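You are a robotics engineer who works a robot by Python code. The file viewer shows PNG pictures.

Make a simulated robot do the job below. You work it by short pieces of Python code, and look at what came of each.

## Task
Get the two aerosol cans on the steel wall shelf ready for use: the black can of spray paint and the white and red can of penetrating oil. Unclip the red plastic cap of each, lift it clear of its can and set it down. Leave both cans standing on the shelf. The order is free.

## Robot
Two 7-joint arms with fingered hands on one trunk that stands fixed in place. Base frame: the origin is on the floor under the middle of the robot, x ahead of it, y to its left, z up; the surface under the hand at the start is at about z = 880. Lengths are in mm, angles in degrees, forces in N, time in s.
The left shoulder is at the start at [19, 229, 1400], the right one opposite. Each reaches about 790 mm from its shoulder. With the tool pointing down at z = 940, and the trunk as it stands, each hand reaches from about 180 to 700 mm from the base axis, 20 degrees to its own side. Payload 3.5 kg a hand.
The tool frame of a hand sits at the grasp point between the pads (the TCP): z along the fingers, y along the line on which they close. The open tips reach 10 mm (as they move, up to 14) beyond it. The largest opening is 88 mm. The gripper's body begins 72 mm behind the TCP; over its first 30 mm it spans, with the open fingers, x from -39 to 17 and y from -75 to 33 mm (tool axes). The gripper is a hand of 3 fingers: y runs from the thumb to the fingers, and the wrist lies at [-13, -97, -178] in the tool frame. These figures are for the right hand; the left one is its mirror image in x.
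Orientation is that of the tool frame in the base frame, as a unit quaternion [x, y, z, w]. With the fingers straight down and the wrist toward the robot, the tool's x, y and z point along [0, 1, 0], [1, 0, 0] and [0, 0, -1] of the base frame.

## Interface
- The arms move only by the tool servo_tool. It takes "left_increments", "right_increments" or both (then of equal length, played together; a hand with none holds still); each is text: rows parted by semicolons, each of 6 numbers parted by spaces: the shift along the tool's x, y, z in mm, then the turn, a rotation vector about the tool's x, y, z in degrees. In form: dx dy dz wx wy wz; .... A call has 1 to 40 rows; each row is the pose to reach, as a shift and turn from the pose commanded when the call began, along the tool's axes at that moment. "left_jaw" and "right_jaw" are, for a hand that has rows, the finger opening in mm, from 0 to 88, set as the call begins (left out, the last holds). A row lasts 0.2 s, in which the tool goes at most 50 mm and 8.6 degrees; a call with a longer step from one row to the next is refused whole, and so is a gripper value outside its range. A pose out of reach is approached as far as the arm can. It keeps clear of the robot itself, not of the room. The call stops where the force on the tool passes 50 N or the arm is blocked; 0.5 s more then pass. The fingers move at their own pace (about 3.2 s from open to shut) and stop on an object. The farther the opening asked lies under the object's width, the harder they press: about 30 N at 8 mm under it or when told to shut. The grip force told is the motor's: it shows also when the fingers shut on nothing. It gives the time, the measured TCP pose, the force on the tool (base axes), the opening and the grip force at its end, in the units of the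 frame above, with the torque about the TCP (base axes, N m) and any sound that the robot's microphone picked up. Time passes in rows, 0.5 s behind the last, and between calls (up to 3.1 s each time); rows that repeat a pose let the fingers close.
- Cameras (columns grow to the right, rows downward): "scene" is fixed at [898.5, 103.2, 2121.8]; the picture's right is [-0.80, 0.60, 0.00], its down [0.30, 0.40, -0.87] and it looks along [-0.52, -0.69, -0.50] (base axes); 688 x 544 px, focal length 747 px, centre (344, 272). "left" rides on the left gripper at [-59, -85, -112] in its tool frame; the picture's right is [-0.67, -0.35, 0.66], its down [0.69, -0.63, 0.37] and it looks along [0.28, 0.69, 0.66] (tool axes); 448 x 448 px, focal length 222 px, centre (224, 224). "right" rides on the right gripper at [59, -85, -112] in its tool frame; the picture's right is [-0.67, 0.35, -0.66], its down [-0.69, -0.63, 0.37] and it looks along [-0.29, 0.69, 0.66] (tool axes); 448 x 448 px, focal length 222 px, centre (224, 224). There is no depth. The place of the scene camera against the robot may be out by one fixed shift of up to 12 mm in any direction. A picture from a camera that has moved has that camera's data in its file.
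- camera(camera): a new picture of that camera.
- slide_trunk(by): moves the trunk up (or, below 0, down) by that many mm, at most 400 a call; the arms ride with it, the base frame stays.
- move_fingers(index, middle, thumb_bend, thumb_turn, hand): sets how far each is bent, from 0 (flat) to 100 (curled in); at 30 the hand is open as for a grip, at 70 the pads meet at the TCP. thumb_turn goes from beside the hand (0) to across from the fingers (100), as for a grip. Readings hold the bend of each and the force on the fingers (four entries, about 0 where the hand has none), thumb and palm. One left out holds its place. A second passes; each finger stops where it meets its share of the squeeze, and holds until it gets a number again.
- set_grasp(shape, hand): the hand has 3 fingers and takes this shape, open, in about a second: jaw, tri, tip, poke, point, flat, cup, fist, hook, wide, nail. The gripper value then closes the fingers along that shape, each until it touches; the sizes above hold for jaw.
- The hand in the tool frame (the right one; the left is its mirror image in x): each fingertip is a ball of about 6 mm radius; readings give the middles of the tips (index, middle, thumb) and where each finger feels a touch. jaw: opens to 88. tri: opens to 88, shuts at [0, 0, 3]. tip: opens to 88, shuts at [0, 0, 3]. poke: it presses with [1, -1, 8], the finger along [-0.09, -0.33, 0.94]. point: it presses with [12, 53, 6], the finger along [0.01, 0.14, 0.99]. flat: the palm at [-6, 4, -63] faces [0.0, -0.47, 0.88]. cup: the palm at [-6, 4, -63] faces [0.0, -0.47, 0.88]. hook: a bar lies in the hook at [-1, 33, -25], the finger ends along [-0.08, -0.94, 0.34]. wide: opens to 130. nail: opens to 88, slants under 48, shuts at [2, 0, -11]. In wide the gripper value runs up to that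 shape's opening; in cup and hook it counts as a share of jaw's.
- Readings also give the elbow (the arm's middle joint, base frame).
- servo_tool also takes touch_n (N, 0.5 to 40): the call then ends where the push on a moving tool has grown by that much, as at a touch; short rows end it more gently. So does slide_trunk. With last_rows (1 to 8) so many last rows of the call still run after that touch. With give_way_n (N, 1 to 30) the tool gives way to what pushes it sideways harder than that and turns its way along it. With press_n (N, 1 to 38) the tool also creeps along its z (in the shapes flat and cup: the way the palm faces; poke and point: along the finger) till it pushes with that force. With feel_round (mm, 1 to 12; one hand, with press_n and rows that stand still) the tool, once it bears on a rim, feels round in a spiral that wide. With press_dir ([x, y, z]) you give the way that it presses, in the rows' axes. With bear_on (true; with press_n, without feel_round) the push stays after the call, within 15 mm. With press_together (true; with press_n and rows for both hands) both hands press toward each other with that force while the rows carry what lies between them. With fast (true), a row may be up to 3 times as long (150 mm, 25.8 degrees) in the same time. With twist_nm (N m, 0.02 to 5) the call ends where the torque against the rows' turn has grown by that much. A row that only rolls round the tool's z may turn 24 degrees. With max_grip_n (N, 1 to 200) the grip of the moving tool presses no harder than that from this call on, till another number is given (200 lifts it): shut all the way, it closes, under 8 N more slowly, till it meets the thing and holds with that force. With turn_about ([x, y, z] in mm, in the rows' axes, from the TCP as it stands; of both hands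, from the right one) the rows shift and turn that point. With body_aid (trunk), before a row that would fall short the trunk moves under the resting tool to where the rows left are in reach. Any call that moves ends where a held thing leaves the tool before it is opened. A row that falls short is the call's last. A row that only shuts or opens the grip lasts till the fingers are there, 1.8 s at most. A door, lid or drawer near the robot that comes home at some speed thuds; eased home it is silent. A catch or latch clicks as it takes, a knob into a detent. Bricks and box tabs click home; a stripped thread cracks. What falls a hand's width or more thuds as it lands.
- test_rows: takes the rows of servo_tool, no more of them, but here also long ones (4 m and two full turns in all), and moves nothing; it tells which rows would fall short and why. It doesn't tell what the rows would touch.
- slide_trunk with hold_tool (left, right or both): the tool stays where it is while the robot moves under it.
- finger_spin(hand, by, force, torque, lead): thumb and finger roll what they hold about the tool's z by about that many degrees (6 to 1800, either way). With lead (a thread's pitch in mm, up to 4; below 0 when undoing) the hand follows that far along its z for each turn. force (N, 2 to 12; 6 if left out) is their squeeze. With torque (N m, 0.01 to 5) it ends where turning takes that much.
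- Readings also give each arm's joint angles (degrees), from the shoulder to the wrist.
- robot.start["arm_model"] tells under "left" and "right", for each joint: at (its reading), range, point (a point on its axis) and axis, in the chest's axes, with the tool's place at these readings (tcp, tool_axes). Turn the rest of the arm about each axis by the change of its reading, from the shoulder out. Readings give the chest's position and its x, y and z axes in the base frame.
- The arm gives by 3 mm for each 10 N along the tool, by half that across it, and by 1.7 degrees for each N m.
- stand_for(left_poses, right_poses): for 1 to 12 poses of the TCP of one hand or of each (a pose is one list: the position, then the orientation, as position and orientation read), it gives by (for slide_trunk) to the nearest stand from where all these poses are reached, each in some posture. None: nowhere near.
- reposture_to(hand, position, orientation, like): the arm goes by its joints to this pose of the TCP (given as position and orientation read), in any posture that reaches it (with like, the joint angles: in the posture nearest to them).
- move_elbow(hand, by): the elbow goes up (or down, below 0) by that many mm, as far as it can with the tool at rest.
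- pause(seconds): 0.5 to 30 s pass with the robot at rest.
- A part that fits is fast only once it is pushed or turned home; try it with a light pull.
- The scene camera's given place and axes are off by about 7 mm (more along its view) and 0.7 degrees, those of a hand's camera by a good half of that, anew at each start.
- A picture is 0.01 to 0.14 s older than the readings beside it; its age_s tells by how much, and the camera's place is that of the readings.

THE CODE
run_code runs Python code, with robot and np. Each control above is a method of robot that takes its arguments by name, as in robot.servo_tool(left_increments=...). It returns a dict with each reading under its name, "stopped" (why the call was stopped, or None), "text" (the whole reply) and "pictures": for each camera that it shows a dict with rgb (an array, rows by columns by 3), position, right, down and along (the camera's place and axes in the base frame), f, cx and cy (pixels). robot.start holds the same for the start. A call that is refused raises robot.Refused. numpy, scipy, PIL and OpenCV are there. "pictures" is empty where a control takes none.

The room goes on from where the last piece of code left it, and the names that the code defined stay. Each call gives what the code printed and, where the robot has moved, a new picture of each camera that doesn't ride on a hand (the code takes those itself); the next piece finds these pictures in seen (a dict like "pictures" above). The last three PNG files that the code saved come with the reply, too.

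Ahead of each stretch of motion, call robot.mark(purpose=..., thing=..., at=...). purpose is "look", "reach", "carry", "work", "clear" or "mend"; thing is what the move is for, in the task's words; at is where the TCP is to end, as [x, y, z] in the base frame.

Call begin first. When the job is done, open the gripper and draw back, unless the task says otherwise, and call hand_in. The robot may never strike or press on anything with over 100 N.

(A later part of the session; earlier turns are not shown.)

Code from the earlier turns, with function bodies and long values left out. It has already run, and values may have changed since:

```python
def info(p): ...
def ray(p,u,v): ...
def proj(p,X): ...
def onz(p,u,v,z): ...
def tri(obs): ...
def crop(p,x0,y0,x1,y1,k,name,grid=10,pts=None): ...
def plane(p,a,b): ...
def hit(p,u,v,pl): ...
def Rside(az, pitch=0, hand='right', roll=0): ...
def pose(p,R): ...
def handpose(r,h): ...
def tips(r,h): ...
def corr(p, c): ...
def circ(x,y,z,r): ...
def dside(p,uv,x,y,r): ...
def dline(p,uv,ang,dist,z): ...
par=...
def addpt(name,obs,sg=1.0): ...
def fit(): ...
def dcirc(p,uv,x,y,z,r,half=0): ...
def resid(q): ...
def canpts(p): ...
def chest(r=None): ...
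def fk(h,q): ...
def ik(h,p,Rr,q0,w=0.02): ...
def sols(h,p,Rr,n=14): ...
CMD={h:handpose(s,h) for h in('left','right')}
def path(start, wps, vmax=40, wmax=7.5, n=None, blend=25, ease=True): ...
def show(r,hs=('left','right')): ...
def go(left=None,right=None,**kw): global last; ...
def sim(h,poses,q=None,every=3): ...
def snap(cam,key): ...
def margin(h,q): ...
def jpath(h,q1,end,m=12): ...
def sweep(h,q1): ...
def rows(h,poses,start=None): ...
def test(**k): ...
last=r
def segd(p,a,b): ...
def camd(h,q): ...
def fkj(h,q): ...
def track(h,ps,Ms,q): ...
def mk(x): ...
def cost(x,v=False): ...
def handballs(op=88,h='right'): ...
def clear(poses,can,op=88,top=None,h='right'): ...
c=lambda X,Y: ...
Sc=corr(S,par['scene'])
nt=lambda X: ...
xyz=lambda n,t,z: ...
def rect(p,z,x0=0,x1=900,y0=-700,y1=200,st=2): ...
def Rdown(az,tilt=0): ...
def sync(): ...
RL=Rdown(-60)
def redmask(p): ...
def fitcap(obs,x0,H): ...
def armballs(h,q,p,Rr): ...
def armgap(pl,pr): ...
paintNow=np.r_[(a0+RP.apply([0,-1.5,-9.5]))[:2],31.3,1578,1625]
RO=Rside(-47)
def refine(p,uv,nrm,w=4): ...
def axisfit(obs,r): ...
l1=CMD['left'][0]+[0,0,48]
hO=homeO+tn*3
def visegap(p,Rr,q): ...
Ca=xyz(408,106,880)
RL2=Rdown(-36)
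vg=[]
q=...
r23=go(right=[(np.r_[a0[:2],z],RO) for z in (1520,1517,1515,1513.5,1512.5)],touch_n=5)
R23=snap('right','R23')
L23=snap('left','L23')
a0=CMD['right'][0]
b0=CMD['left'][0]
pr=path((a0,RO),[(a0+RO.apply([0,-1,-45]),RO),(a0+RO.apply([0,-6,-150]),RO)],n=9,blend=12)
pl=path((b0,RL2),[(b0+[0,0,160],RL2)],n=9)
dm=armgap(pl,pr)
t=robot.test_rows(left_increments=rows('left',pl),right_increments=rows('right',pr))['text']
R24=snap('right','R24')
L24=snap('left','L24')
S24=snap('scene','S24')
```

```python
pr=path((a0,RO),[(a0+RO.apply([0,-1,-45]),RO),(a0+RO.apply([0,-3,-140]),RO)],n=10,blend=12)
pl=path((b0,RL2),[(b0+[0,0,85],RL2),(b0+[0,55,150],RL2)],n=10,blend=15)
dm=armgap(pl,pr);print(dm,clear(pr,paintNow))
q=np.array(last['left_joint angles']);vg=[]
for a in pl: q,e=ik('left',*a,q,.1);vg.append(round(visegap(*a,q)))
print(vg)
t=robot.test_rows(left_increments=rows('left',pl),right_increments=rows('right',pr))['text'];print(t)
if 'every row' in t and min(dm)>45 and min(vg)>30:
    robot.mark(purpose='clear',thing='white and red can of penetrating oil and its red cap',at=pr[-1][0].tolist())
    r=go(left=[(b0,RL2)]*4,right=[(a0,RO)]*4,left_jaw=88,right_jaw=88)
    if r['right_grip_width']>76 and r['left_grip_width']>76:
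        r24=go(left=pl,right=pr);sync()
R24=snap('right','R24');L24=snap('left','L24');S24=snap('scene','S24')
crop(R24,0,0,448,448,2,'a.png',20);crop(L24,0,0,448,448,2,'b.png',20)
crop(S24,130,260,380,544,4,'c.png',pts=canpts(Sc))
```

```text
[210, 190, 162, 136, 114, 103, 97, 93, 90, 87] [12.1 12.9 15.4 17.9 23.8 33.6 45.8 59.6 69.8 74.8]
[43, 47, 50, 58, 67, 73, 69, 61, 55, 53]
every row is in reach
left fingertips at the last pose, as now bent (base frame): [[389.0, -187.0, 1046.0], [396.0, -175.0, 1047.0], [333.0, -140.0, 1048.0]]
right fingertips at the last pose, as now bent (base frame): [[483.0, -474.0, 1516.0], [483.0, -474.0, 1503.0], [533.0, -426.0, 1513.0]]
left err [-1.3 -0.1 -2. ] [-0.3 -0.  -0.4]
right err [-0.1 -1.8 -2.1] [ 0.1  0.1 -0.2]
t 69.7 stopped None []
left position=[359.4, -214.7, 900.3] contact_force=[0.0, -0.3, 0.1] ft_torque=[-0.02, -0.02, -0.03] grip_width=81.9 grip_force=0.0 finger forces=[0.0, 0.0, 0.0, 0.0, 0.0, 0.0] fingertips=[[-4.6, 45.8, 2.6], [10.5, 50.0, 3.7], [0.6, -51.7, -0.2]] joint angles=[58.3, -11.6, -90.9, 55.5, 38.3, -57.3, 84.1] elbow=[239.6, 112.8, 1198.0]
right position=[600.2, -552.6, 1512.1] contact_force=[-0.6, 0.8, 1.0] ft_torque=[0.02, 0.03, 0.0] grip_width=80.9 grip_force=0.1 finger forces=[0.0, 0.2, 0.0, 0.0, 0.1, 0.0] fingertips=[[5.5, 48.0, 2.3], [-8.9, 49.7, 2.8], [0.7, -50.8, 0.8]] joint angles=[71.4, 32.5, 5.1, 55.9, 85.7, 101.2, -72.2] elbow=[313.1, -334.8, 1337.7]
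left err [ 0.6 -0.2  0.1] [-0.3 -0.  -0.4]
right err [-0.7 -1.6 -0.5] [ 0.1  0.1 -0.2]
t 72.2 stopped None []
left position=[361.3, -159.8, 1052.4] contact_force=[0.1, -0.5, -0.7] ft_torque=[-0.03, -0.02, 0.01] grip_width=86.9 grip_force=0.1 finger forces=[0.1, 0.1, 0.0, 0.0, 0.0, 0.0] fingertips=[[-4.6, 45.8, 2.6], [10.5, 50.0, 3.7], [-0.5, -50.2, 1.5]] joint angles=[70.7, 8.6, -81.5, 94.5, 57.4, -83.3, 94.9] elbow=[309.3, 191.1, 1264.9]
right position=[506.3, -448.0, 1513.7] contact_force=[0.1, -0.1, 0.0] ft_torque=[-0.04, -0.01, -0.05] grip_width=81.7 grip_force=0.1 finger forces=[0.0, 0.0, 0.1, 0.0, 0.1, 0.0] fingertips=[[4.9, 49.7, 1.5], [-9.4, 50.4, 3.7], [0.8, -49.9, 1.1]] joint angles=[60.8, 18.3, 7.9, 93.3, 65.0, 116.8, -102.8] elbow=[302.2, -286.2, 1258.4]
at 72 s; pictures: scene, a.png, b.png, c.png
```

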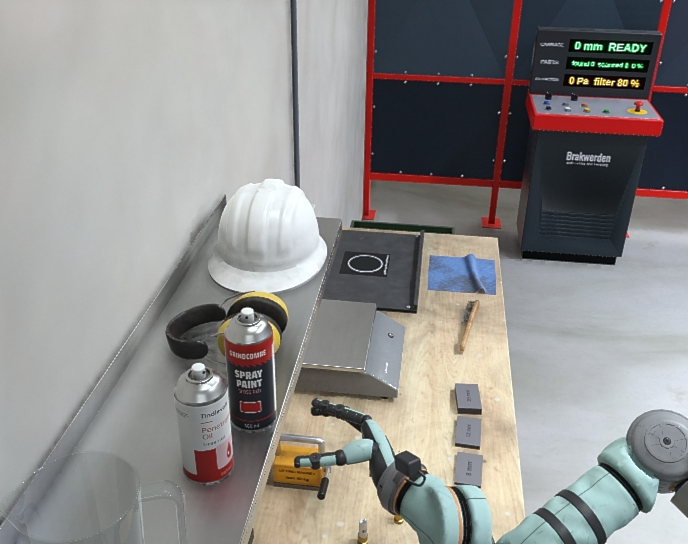

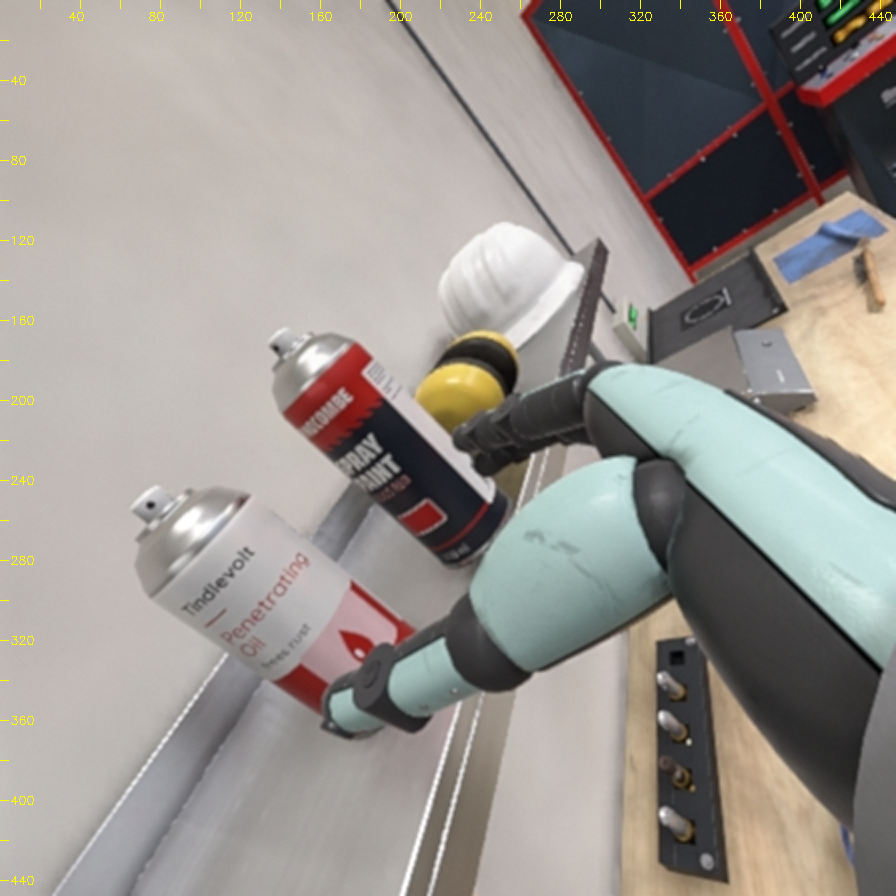

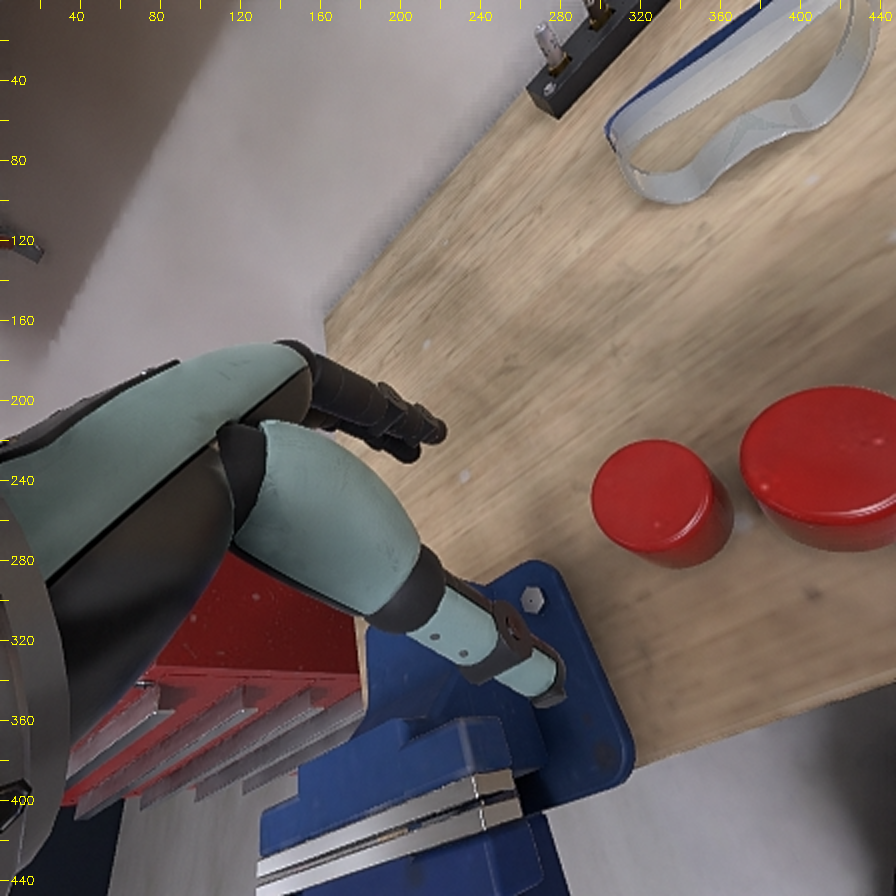

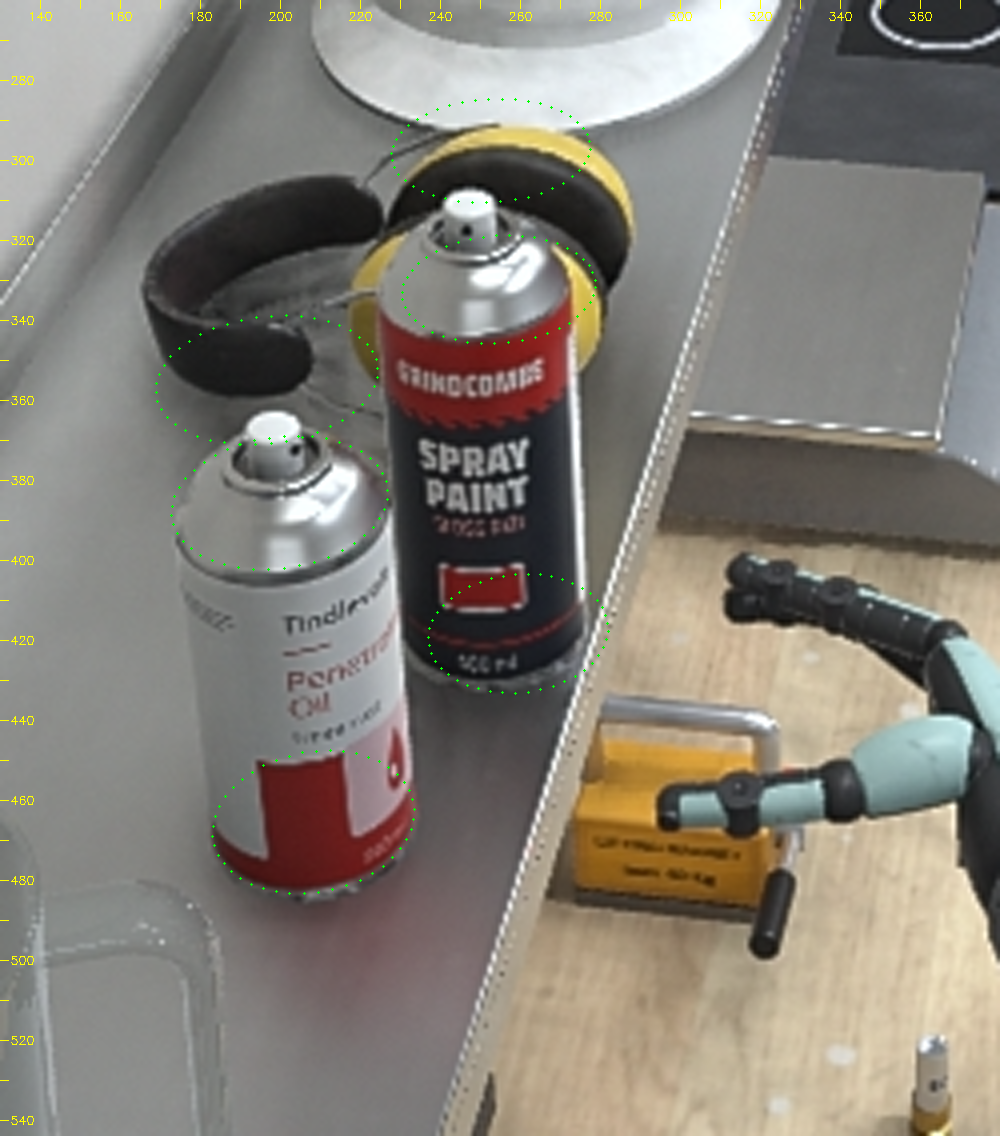

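Request:
hand_in()

```text
Handed in.
```

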